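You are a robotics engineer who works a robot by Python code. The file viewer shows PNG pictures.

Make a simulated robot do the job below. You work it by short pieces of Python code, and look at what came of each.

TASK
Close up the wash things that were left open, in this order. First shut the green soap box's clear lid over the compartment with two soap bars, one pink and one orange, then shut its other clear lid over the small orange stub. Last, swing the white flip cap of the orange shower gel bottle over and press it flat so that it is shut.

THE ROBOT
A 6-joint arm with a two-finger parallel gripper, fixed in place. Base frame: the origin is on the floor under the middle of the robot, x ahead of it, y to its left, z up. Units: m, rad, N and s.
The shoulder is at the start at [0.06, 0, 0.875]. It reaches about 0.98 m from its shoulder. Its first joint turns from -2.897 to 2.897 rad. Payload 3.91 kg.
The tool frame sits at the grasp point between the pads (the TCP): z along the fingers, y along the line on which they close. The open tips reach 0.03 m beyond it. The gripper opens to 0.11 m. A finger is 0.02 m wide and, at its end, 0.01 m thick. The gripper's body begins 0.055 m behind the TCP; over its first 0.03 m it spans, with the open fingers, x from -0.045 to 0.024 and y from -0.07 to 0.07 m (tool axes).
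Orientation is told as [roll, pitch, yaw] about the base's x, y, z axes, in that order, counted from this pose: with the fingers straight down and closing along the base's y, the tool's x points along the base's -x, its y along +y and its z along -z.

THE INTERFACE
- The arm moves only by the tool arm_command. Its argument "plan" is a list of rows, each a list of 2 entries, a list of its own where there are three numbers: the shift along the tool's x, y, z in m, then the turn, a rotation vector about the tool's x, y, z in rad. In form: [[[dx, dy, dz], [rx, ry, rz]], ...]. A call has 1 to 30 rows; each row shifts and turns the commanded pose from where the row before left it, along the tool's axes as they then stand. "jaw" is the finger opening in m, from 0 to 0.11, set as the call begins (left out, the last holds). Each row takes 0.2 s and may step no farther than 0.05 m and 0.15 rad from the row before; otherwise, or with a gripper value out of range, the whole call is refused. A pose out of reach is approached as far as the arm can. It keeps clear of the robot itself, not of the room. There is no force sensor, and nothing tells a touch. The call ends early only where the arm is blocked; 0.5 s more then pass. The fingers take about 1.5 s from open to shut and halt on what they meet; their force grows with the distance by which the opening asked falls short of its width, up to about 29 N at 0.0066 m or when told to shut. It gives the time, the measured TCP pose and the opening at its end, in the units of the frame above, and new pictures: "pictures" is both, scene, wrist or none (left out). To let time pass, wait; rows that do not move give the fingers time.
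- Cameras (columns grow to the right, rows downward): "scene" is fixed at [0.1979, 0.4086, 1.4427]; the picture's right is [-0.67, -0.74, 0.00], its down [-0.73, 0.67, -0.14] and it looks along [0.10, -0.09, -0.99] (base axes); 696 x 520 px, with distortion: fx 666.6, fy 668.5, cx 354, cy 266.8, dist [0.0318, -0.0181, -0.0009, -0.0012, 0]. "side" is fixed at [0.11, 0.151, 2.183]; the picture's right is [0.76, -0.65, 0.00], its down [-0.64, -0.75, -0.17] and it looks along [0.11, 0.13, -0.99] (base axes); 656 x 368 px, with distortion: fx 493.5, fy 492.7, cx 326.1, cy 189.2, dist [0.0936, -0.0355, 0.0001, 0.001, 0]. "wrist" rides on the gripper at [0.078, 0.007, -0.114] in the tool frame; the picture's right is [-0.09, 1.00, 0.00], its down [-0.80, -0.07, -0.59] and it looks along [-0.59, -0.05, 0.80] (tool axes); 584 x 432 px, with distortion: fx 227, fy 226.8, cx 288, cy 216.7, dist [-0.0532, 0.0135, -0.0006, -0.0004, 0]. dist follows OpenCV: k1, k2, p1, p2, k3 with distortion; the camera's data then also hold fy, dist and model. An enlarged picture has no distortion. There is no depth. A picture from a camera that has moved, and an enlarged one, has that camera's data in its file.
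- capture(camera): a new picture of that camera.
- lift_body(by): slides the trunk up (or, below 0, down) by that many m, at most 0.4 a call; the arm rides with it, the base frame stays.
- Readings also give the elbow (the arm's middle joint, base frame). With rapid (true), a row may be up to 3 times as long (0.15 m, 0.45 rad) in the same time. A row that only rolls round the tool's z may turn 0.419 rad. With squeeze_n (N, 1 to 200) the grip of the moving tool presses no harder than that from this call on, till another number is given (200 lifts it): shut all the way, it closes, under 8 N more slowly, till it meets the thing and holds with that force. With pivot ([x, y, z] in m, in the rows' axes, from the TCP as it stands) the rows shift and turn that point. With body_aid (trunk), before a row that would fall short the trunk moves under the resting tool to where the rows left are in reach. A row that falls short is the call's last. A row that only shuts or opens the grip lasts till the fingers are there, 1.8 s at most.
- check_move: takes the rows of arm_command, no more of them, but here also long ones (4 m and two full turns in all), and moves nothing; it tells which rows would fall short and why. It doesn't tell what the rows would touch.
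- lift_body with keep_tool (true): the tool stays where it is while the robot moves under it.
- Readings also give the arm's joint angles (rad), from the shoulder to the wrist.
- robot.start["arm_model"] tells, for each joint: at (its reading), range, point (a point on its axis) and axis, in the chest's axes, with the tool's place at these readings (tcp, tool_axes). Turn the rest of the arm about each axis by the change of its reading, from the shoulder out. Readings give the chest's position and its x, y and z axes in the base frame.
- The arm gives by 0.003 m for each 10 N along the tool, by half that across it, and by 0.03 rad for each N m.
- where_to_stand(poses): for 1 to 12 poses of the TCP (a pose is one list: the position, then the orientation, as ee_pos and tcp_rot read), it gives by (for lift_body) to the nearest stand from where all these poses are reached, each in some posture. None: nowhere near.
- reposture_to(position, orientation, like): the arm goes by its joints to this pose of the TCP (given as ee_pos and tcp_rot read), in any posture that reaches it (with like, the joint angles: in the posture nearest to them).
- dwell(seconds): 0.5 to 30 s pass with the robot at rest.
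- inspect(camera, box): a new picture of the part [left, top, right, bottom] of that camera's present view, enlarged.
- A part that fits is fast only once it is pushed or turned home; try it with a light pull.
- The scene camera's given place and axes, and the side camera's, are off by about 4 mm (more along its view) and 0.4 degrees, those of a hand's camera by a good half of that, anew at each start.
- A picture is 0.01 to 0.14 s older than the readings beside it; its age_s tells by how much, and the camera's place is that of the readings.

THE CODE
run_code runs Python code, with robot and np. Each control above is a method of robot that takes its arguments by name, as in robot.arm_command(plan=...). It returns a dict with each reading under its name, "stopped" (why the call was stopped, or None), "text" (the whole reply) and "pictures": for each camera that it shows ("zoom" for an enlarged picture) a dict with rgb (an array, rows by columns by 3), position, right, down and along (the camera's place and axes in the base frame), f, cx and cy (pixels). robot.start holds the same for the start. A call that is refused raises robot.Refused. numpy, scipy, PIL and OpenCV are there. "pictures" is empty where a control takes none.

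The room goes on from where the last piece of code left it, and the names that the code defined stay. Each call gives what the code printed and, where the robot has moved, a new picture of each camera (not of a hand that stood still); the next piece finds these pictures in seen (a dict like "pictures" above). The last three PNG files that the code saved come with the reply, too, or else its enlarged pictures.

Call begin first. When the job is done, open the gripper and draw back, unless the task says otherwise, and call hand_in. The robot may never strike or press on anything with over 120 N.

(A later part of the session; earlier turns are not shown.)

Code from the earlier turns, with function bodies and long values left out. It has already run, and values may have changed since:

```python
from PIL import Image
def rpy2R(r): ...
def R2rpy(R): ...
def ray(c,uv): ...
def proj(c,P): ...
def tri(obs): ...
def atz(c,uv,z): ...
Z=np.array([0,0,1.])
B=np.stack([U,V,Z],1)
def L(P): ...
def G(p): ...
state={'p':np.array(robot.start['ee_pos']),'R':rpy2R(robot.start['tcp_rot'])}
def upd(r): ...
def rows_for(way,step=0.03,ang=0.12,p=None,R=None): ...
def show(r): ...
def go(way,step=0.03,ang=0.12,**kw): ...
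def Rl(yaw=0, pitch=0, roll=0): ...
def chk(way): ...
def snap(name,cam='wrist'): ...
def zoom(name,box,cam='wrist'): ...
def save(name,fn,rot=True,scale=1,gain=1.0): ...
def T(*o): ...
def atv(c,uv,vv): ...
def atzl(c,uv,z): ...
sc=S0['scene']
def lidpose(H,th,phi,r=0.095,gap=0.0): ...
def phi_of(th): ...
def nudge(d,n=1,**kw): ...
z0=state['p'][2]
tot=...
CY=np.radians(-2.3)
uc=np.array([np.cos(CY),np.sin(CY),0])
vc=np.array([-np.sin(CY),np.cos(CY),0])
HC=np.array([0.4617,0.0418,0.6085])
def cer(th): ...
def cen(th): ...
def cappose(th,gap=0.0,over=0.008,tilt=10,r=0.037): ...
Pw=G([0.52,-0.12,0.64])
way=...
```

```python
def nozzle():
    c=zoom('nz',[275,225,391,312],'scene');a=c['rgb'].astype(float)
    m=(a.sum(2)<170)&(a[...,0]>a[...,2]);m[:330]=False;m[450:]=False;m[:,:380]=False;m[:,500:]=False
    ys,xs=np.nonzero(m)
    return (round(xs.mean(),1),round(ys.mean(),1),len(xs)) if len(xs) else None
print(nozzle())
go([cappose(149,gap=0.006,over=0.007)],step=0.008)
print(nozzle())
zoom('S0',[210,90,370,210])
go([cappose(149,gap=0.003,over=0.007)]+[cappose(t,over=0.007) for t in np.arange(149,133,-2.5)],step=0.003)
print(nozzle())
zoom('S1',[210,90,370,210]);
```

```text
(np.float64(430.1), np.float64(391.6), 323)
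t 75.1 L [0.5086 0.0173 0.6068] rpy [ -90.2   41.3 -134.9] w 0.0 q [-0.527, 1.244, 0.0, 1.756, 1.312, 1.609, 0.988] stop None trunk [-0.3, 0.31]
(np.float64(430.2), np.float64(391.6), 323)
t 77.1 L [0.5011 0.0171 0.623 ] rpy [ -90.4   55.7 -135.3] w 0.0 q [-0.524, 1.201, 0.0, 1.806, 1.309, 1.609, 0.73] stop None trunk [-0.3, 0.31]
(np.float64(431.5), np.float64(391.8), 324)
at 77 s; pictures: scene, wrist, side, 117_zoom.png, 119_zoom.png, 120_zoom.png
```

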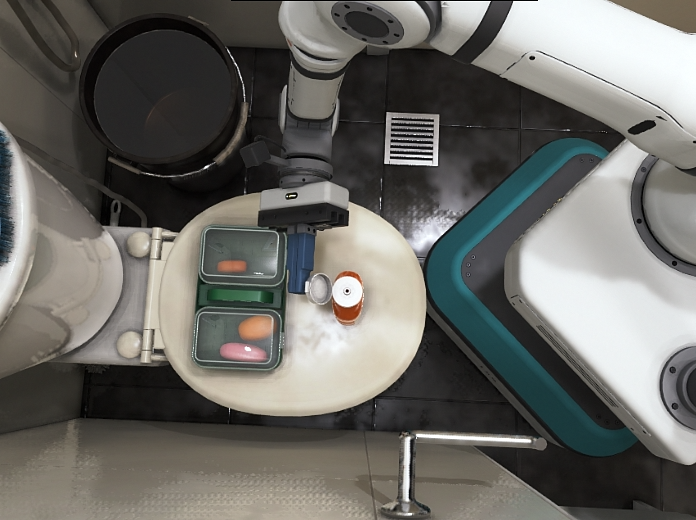

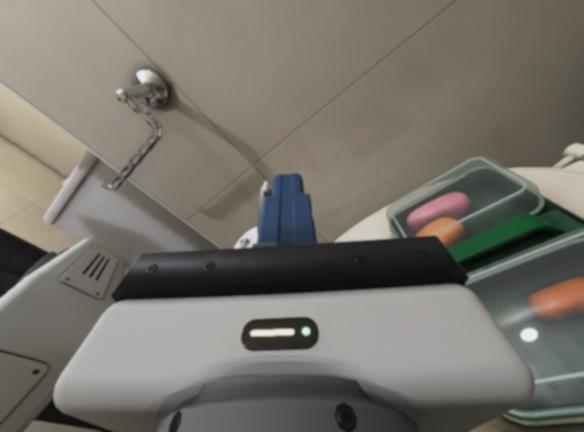

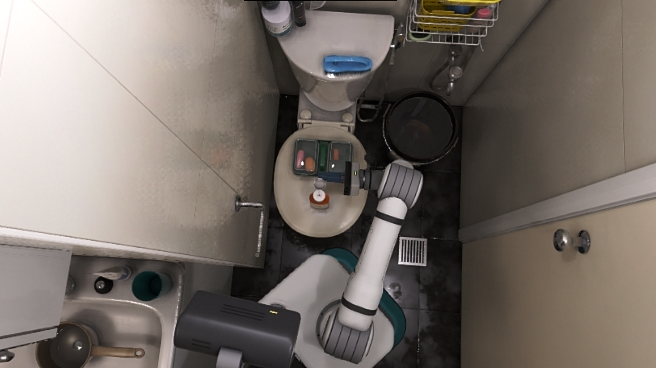

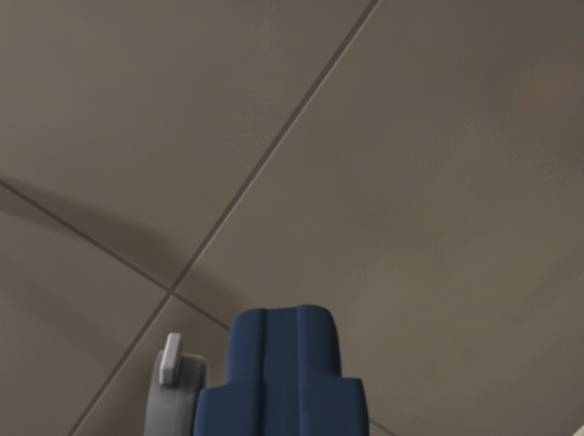

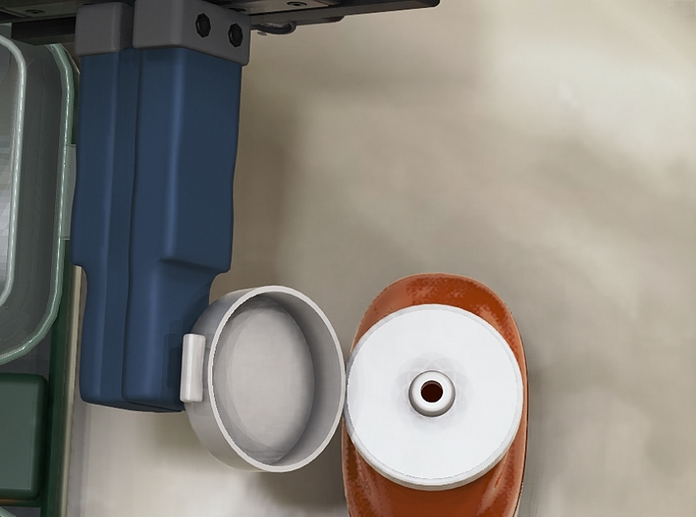

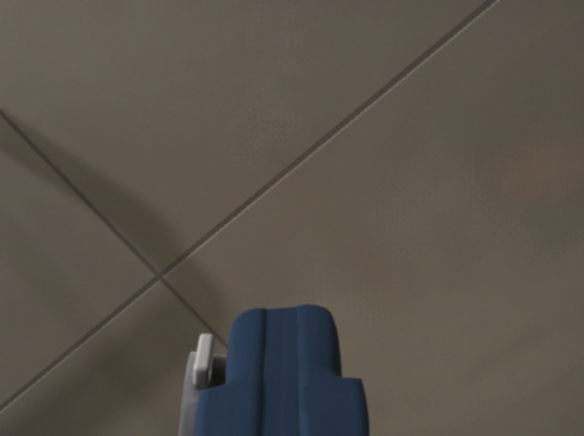

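```python
cur=134.0
def swing(to):
    global cur
    ths=np.linspace(cur,to,int(np.ceil(abs(cur-to)/2.5))+1)
    p,R=cappose(cur,over=0.007)
    rows=rows_for([cappose(t,over=0.007) for t in ths[1:]],0.004,0.12,p=p,R=R)
    r=robot.arm_command(plan=rows);upd(r);cur=to
    print(to,L(r['ee_pos']),'err',L(state['p']-cappose(to,over=0.007)[0]),r['stopped'])
for to in (122,110,98,86,75):
    swing(to);n=nozzle();print(n)
    if n is None or abs(n[0]-430)>12 or abs(n[1]-391.6)>12: break
zoom('S2',[210,120,370,240]);
```

```text
122 [0.4961 0.0171 0.6309] err [-0.0011 -0.0002 -0.0005] None
(np.float64(431.2), np.float64(391.4), 329)
110 [0.4915 0.0163 0.6383] err [-0.0002 -0.0013 -0.0002] None
(np.float64(430.2), np.float64(391.6), 327)
98 [0.4852 0.0182 0.6439] err [ 0.0004  0.0004 -0.0003] None
(np.float64(430.4), np.float64(391.5), 328)
86 [0.4767 0.0182 0.6483] err [-0.0002  0.     -0.0002] None
(np.float64(430.3), np.float64(391.7), 325)
75 [0.4676 0.0177 0.6503] err [-0.0014 -0.0008 -0.0005] None
(np.float64(430.5), np.float64(391.8), 323)
at 84 s; pictures: scene, wrist, side, 129_zoom.png, 131_zoom.png, 132_zoom.png
```

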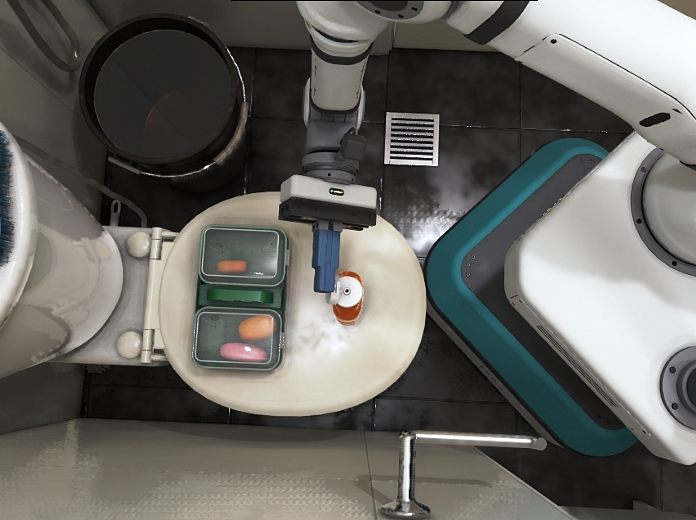

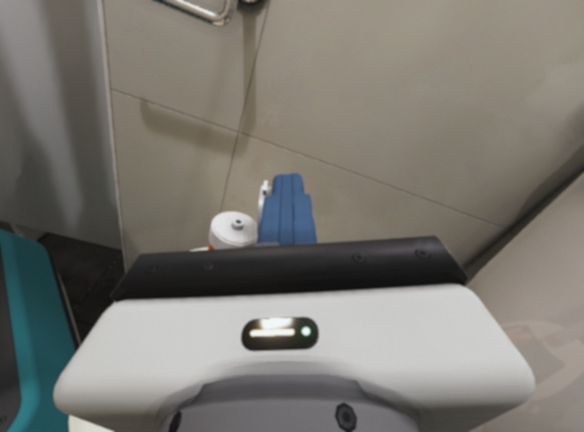

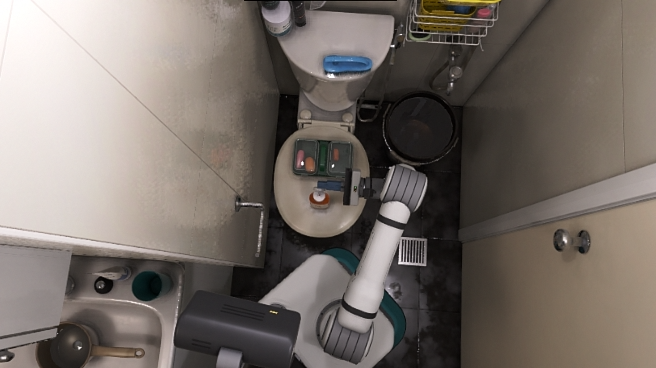

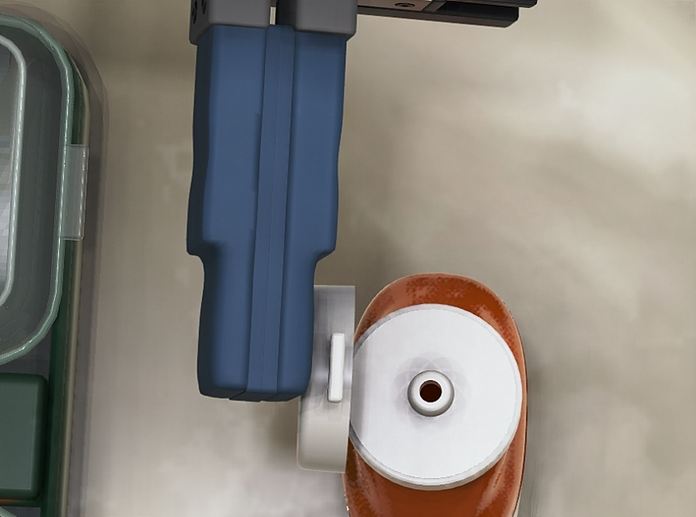

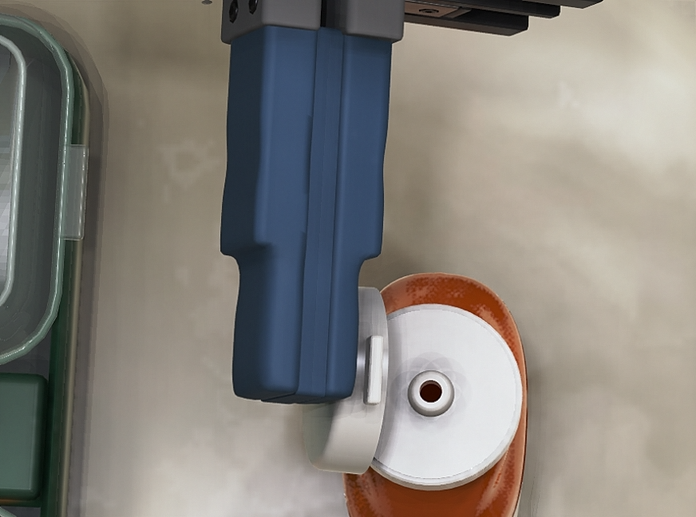

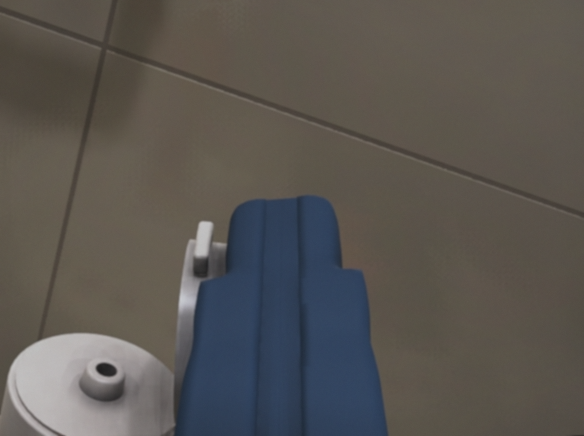

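```python
def bottle():
    c=zoom('nz',[275,225,391,312],'scene');a=c['rgb'].astype(float)
    m=(a[...,0]>1.9*a[...,1])&(a[...,0]>60);m[:465]=False;m[:,:300]=False
    ys,xs=np.nonzero(m[490:510]);return (int(np.percentile(xs,1)),int(np.percentile(xs,99)))
b0=bottle();print(b0)
for to in (62,50,38,28,18):
    swing(to);b=bottle();print(b)
    if abs(b[1]-b0[1])>10: break
zoom('S3',[190,120,370,255]);
```

```text
(354, 506)
62 [0.4582 0.0183 0.6503] err [-0.0011 -0.0005 -0.0013] None
(354, 506)
50 [0.4498 0.0202 0.6506] err [-0.0005  0.001   0.0003] None
(354, 506)
38 [0.4412 0.0197 0.6461] err [-0.0006  0.0001 -0.0011] None
(354, 506)
28 [0.4358 0.0186 0.6425] err [ 0.0004 -0.0012 -0.0008] None
(354, 506)
18 [0.4294 0.0188 0.6392] err [-0.0003 -0.0013  0.0008] None
(354, 506)
at 91 s; pictures: scene, wrist, side, 142_zoom.png, 144_zoom.png, 145_zoom.png
```

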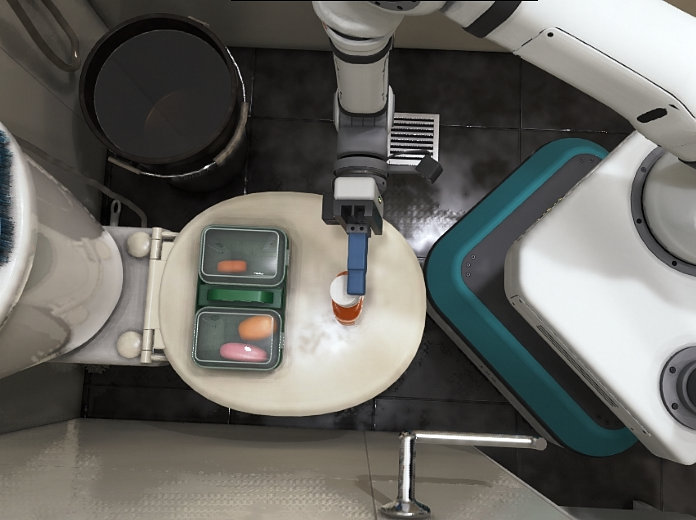

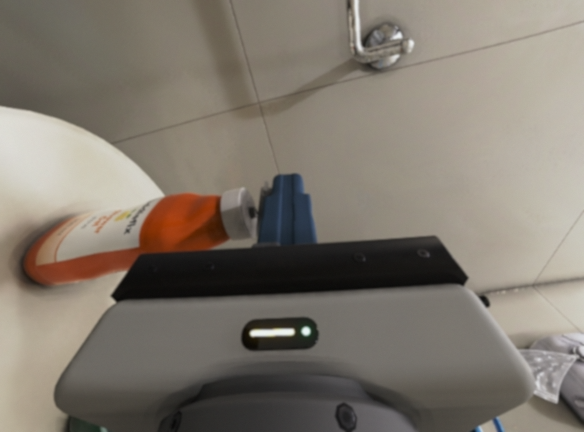

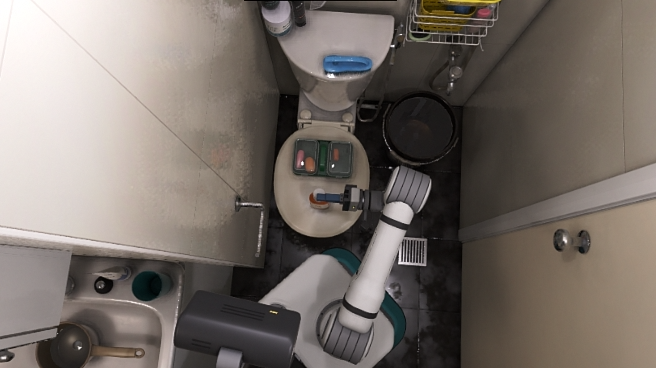

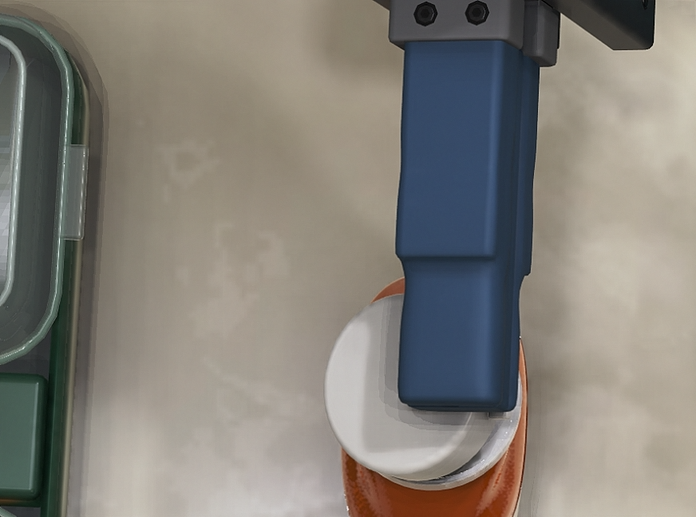

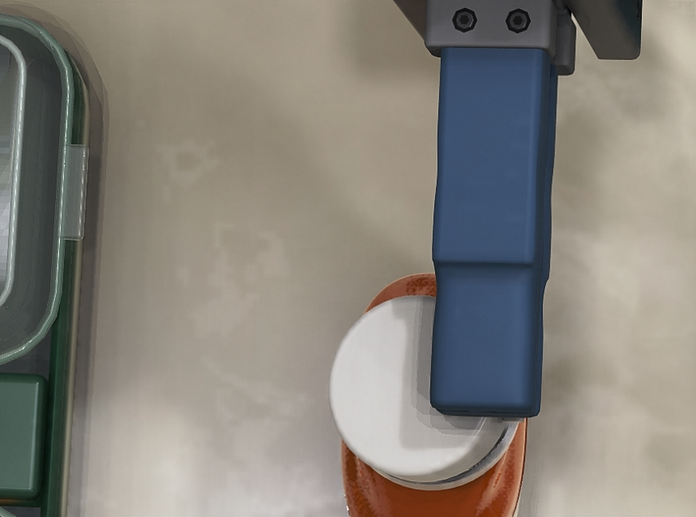

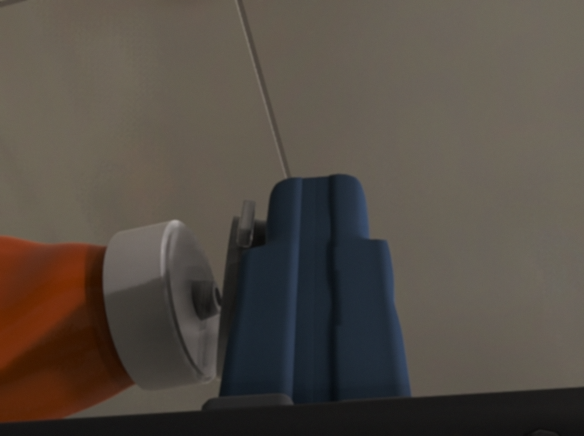

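```python
swing(9);print(bottle())
zoom('S4',[190,150,310,240])
p=L(state['p'])
go([(G(p+[0,0,0.02]),None)],step=0.008)
zoom('S5',[170,150,310,255])
way=[(G([0.45,-0.02,0.72]),None),(G([0.46,0.0,0.74]),Rl(0,0,45)),(G([0.443,0.042,0.70]),Rl(-2.3,0))]
chk(way+[(G([0.443,0.042,0.64]),Rl(-2.3,0))])
print(Rl(0,0,45)[:,2]@B, state['R'].T@B)
```

```text
9 [0.4255 0.0191 0.6325] err [ 0.     -0.0011 -0.0007] None
(354, 506)
t 93.2 L [0.4255 0.0216 0.6527] rpy [90.2 -0.8 45.1] w 0.0 q [-0.475, 1.1, 0.0, 2.07, 1.257, 1.567, -1.611] stop None trunk [-0.3, 0.31]
every row is in reach
[-0.      0.7071 -0.7071] [[-0.999   0.0428 -0.014 ]
 [-0.0142 -0.0036  0.9999]
 [ 0.0427  0.9991  0.0042]]
at 93 s; pictures: scene, wrist, side, 148_zoom.png, 149_zoom.png, 151_zoom.png
```

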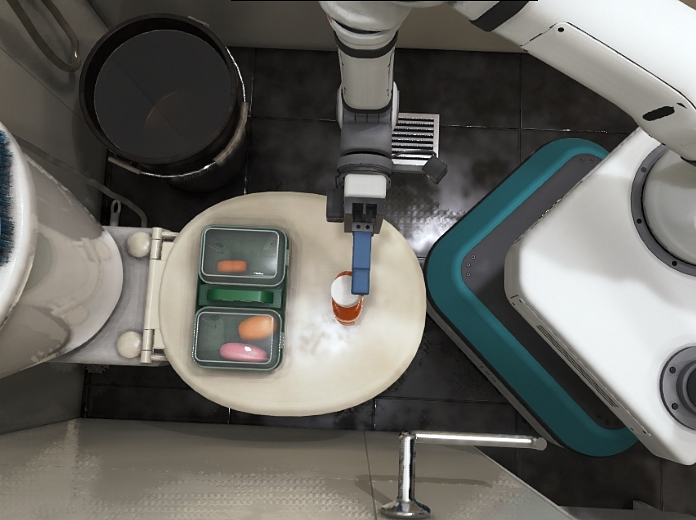

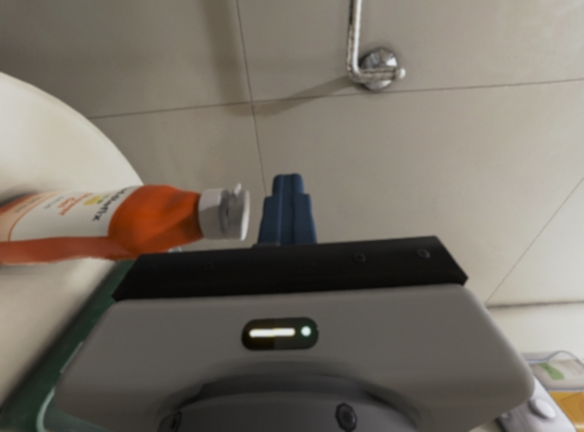

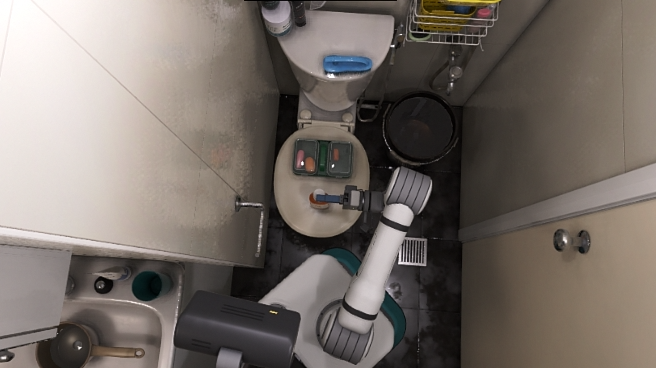

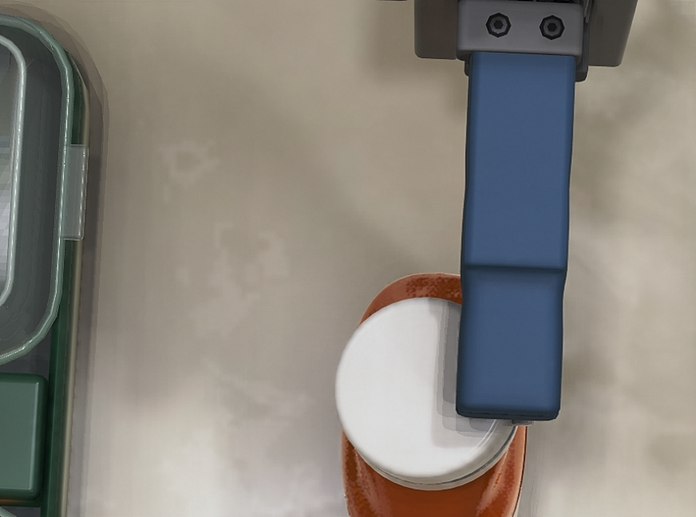

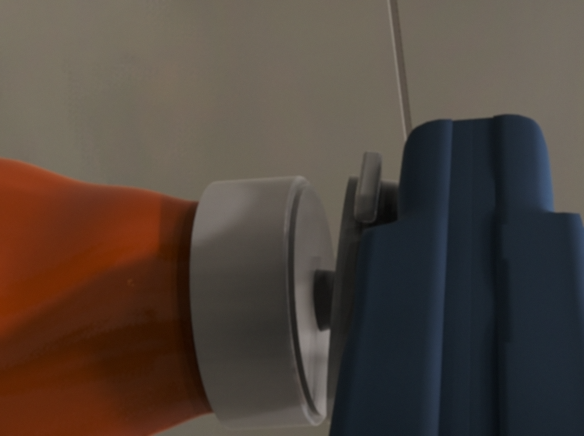

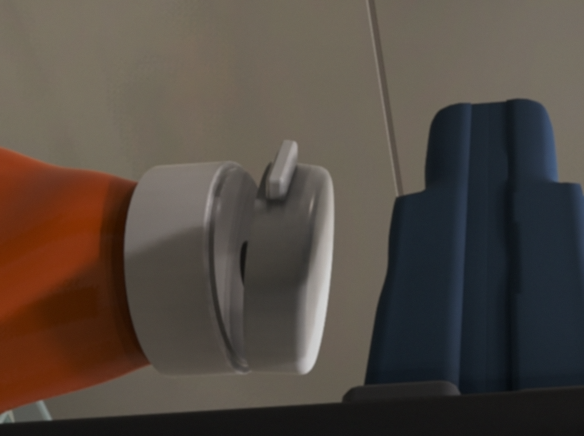

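```python
go(way)
go([(G([0.4425,0.042,0.662]),Rl(-2.3,0))],step=0.01)
snap('T');zoom('T1',[230,130,350,220]);
```

```text
t 97.0 L [0.4432 0.0407 0.7008] rpy [ 0.1 -0.2 45.3] w 0.0 q [-1.038, 0.452, 0.0, 2.22, 0.0, 0.466, 0.25] stop None trunk [-0.3, 0.31]
t 98.2 L [0.4416 0.0409 0.6607] rpy [-0.4 -0.2 45.2] w 0.0 q [-1.047, 0.546, 0.0, 2.224, -0.021, 0.372, 0.278] stop None trunk [-0.3, 0.31]
at 98 s; pictures: scene, wrist, side, 157_zoom.png
```

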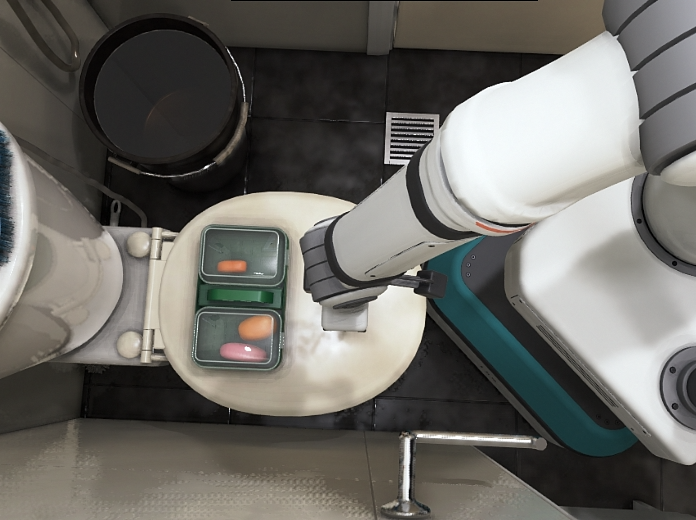

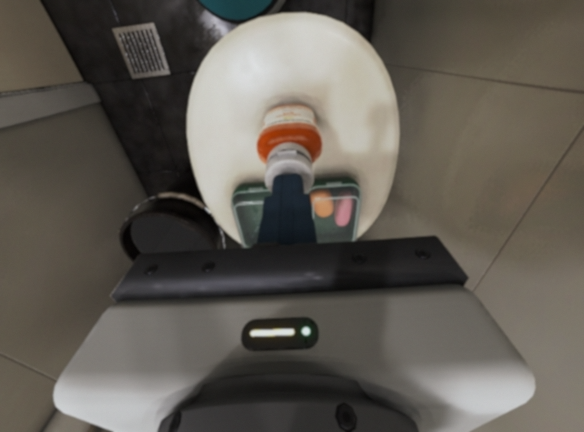

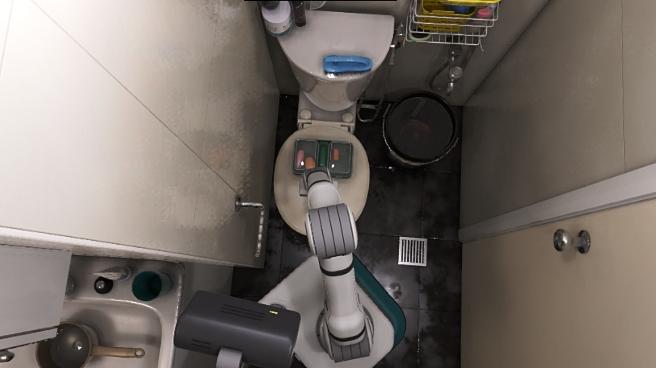

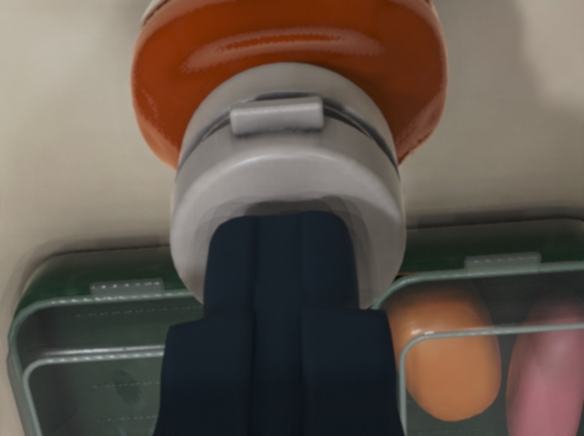

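```python
z0=state['p'][2];tot=0;ims=[]
for du,dv,dz in [(0.002,0.001,0.007),(-0.0005,0,0.002),(-0.0007,0,0.002),(-0.0006,0,0.002),(0,0,0.002),(0,0,0.002),(0,0,0.002),(0,0,0.0015),(0,0,0.0015)]:
    r=nudge([du,dv,-dz],n=2);tot+=dz
    print(round(tot,4),L(state['p']),'lag',round(state['p'][2]-(z0-tot),4),np.degrees(r['tcp_rot']).round(1),r['stopped'])
    ims.append(zoom('k',[235,100,345,200])['rgb'][:,100:484])
    if state['p'][2]-(z0-tot)>0.0038: break
while len(ims)%4: ims.append(ims[0]*0)
Image.fromarray(np.vstack([np.hstack(ims[i:i+4]) for i in range(0,len(ims),4)])).save('k.png')
```

```text
0.007 [0.4436 0.0431 0.6552] lag 0.0015 [-0.4 -0.2 45.2] None
0.009 [0.4441 0.0441 0.6534] lag 0.0017 [-0.4 -0.2 45.2] None
0.011 [0.443  0.0439 0.6496] lag -0.0001 [-0.4 -0.2 45.2] None
0.013 [0.4412 0.0444 0.6479] lag 0.0002 [-0.4 -0.2 45.2] None
0.015 [0.4415 0.0428 0.6461] lag 0.0004 [-0.4 -0.2 45.2] None
0.017 [0.4422 0.0425 0.6463] lag 0.0026 [-0.4 -0.2 45.2] None
0.019 [0.4423 0.0425 0.6462] lag 0.0045 [-0.4 -0.2 45.2] None
at 103 s; pictures: scene, wrist, side, k.png
```

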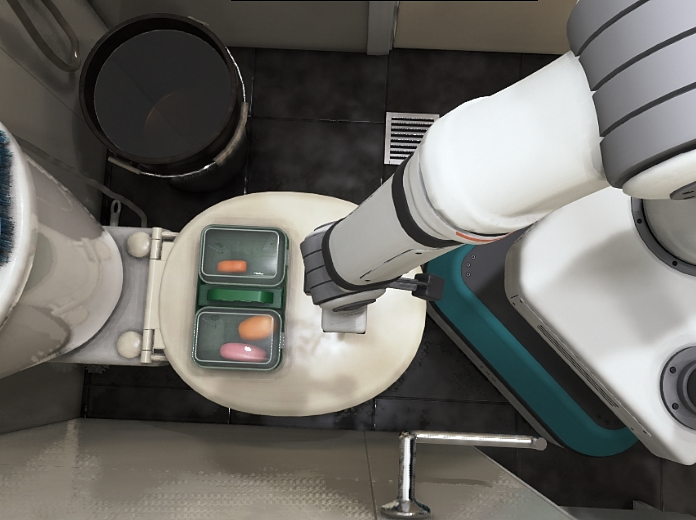

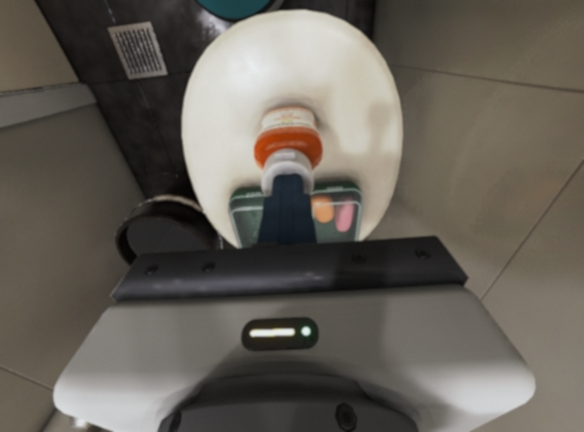

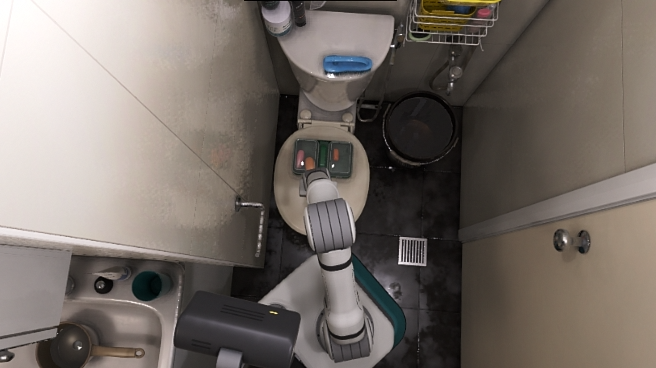

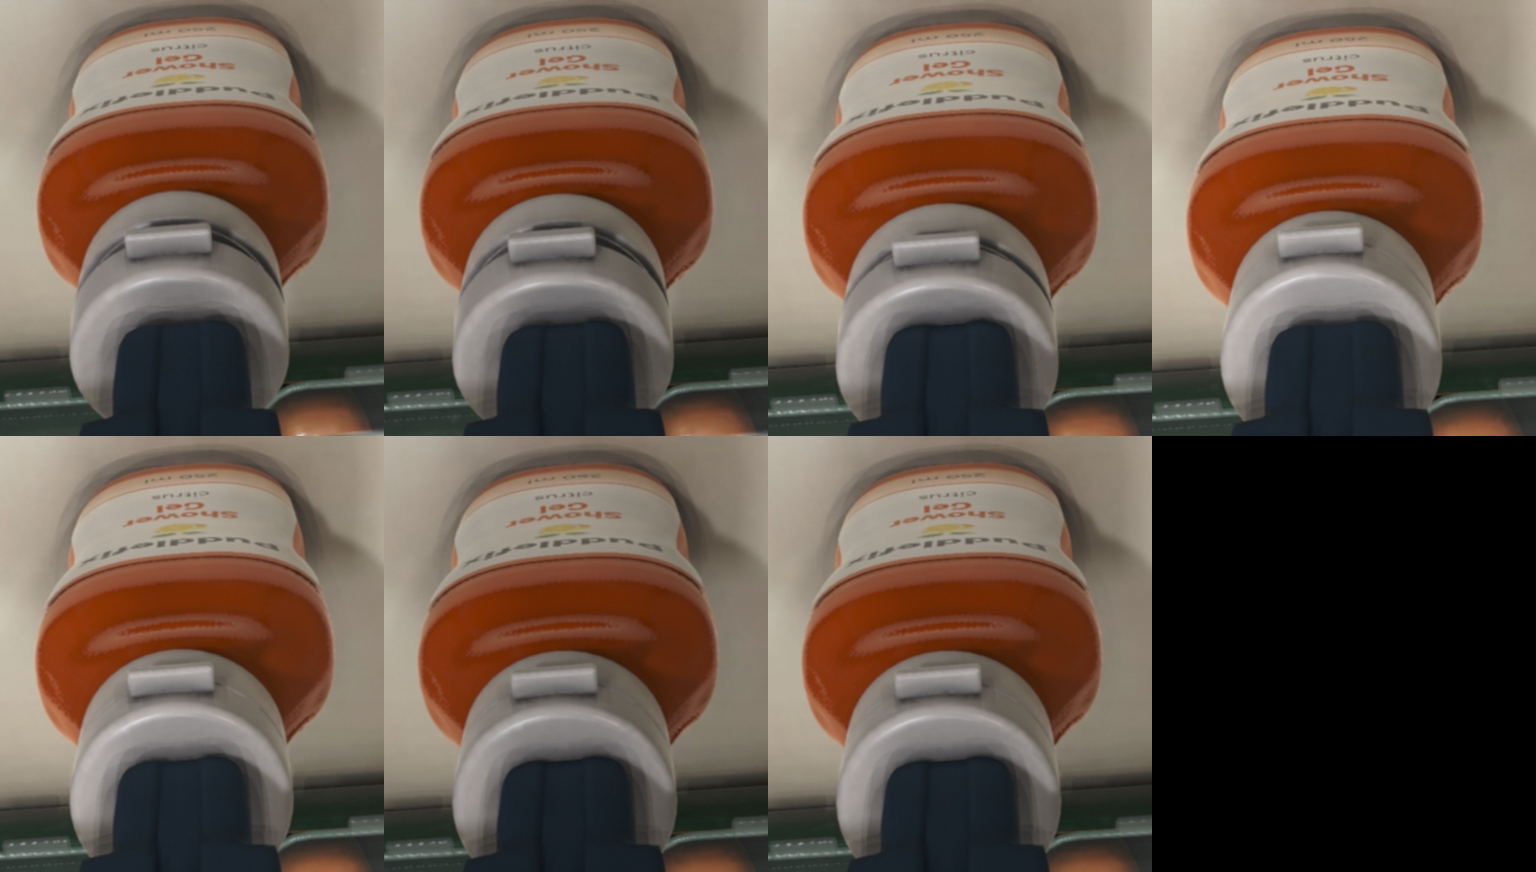

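```python
nudge([0,0,0.010],n=6)
nudge([0,0,0.06],n=4)
way=[(G([0.48,-0.08,0.72]),Rl(45,-20)),(G([0.48,-0.10,0.68]),Rl(90,-55)),(G([0.47,-0.06,0.635]),Rl(90,-65))]
chk(way)
go(way,jaw=0.11)
snap('V');zoom('V1',[265,115,365,190]);print(bottle())
```

```text
every row is in reach
t 110.4 L [ 0.4697 -0.0617  0.6348] rpy [  1.1 -65.1 137. ] w 0.1097 q [-0.389, 0.965, 0.0, 1.936, 1.037, 1.251, -2.906] stop None trunk [-0.3, 0.31]
(354, 506)
at 110 s; pictures: scene, wrist, side, 179_zoom.png, 180_zoom.png
```

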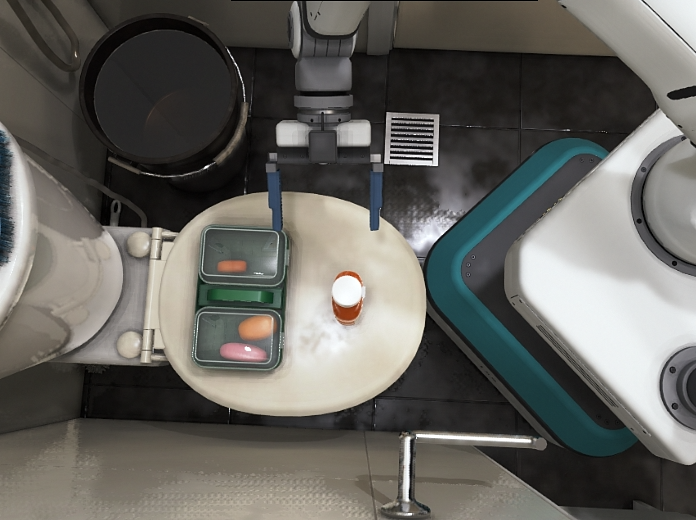

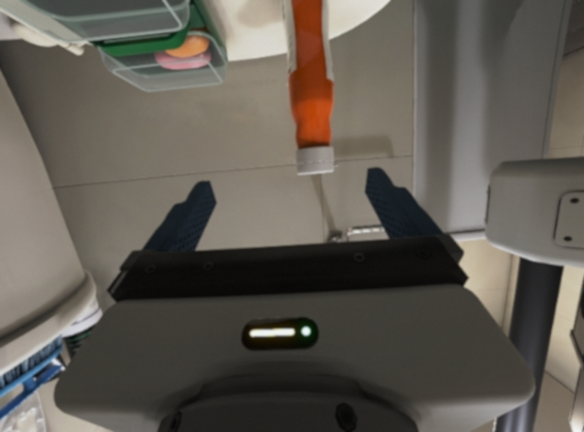

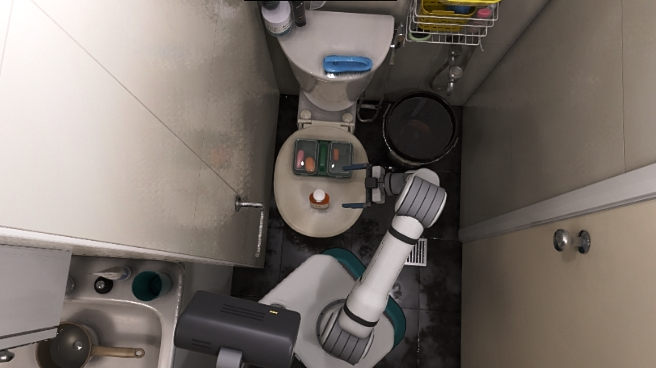

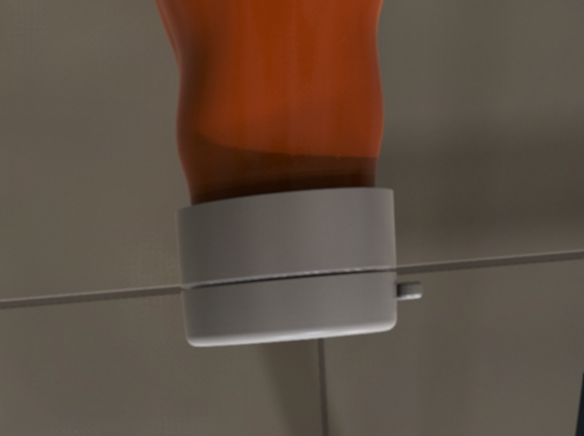

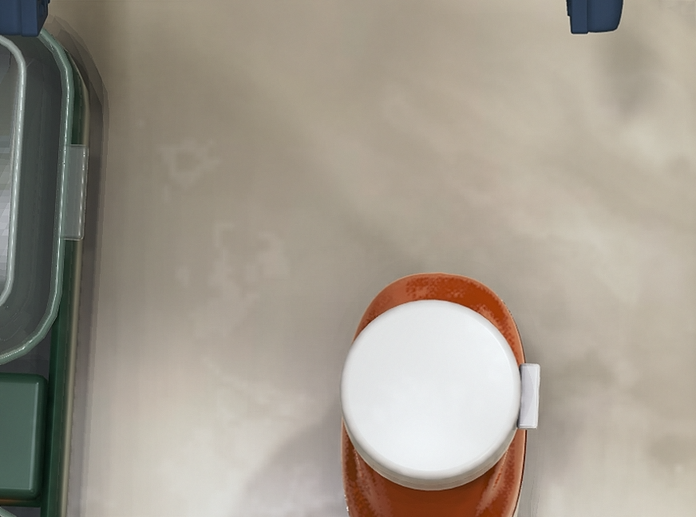

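```python
go([(G([0.48,-0.12,0.72]),Rl(80,-45)),(G([0.50,-0.14,0.84]),Rl(0,0))],jaw=0.11)
robot.dwell(seconds=5)
zoom('end',[180,205,390,385],'scene');zoom('endw',[270,60,430,180]);
```

```text
t 114.4 L [ 0.4986 -0.14    0.8417] rpy [-0.1 -0.1 47.3] w 0.1097 q [-0.627, 0.297, 0.0, 1.943, -0.002, 0.899, -0.197] stop None trunk [-0.3, 0.31]
at 119 s; pictures: scene, wrist, side, 184_zoom.png, 185_zoom.png
```

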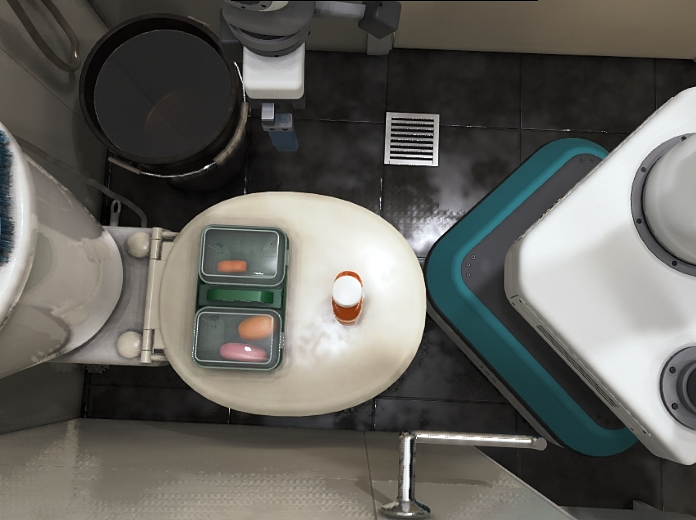

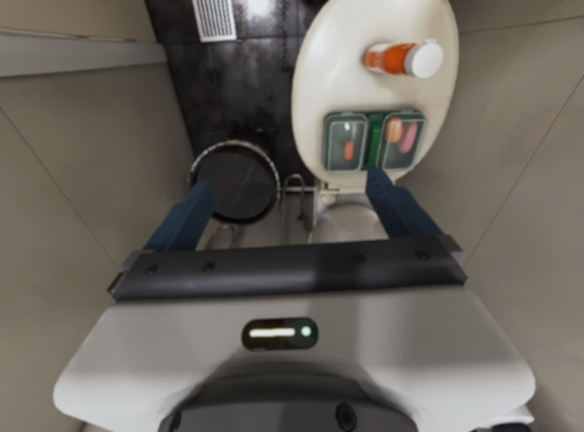

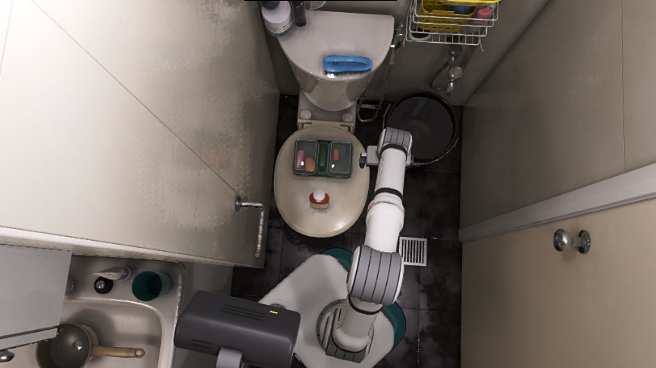

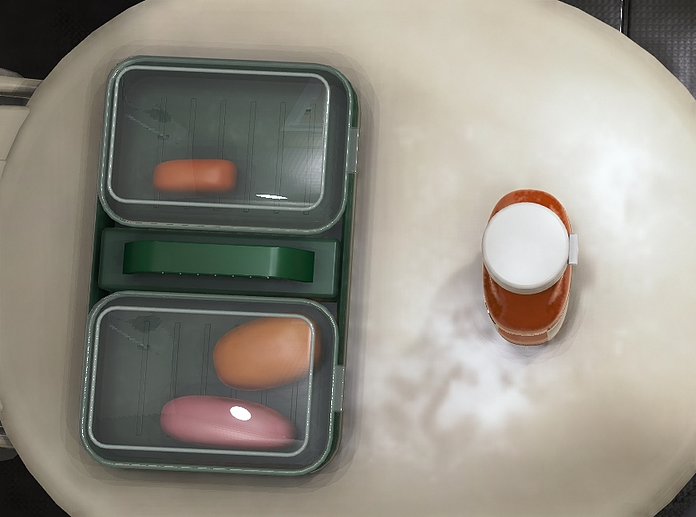

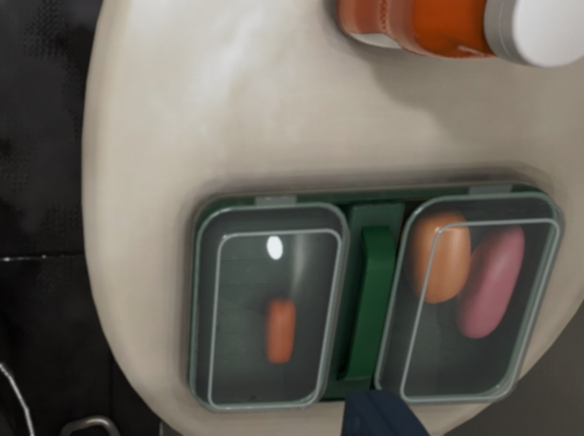

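Request:
hand_in()

```text
Handed in.
```

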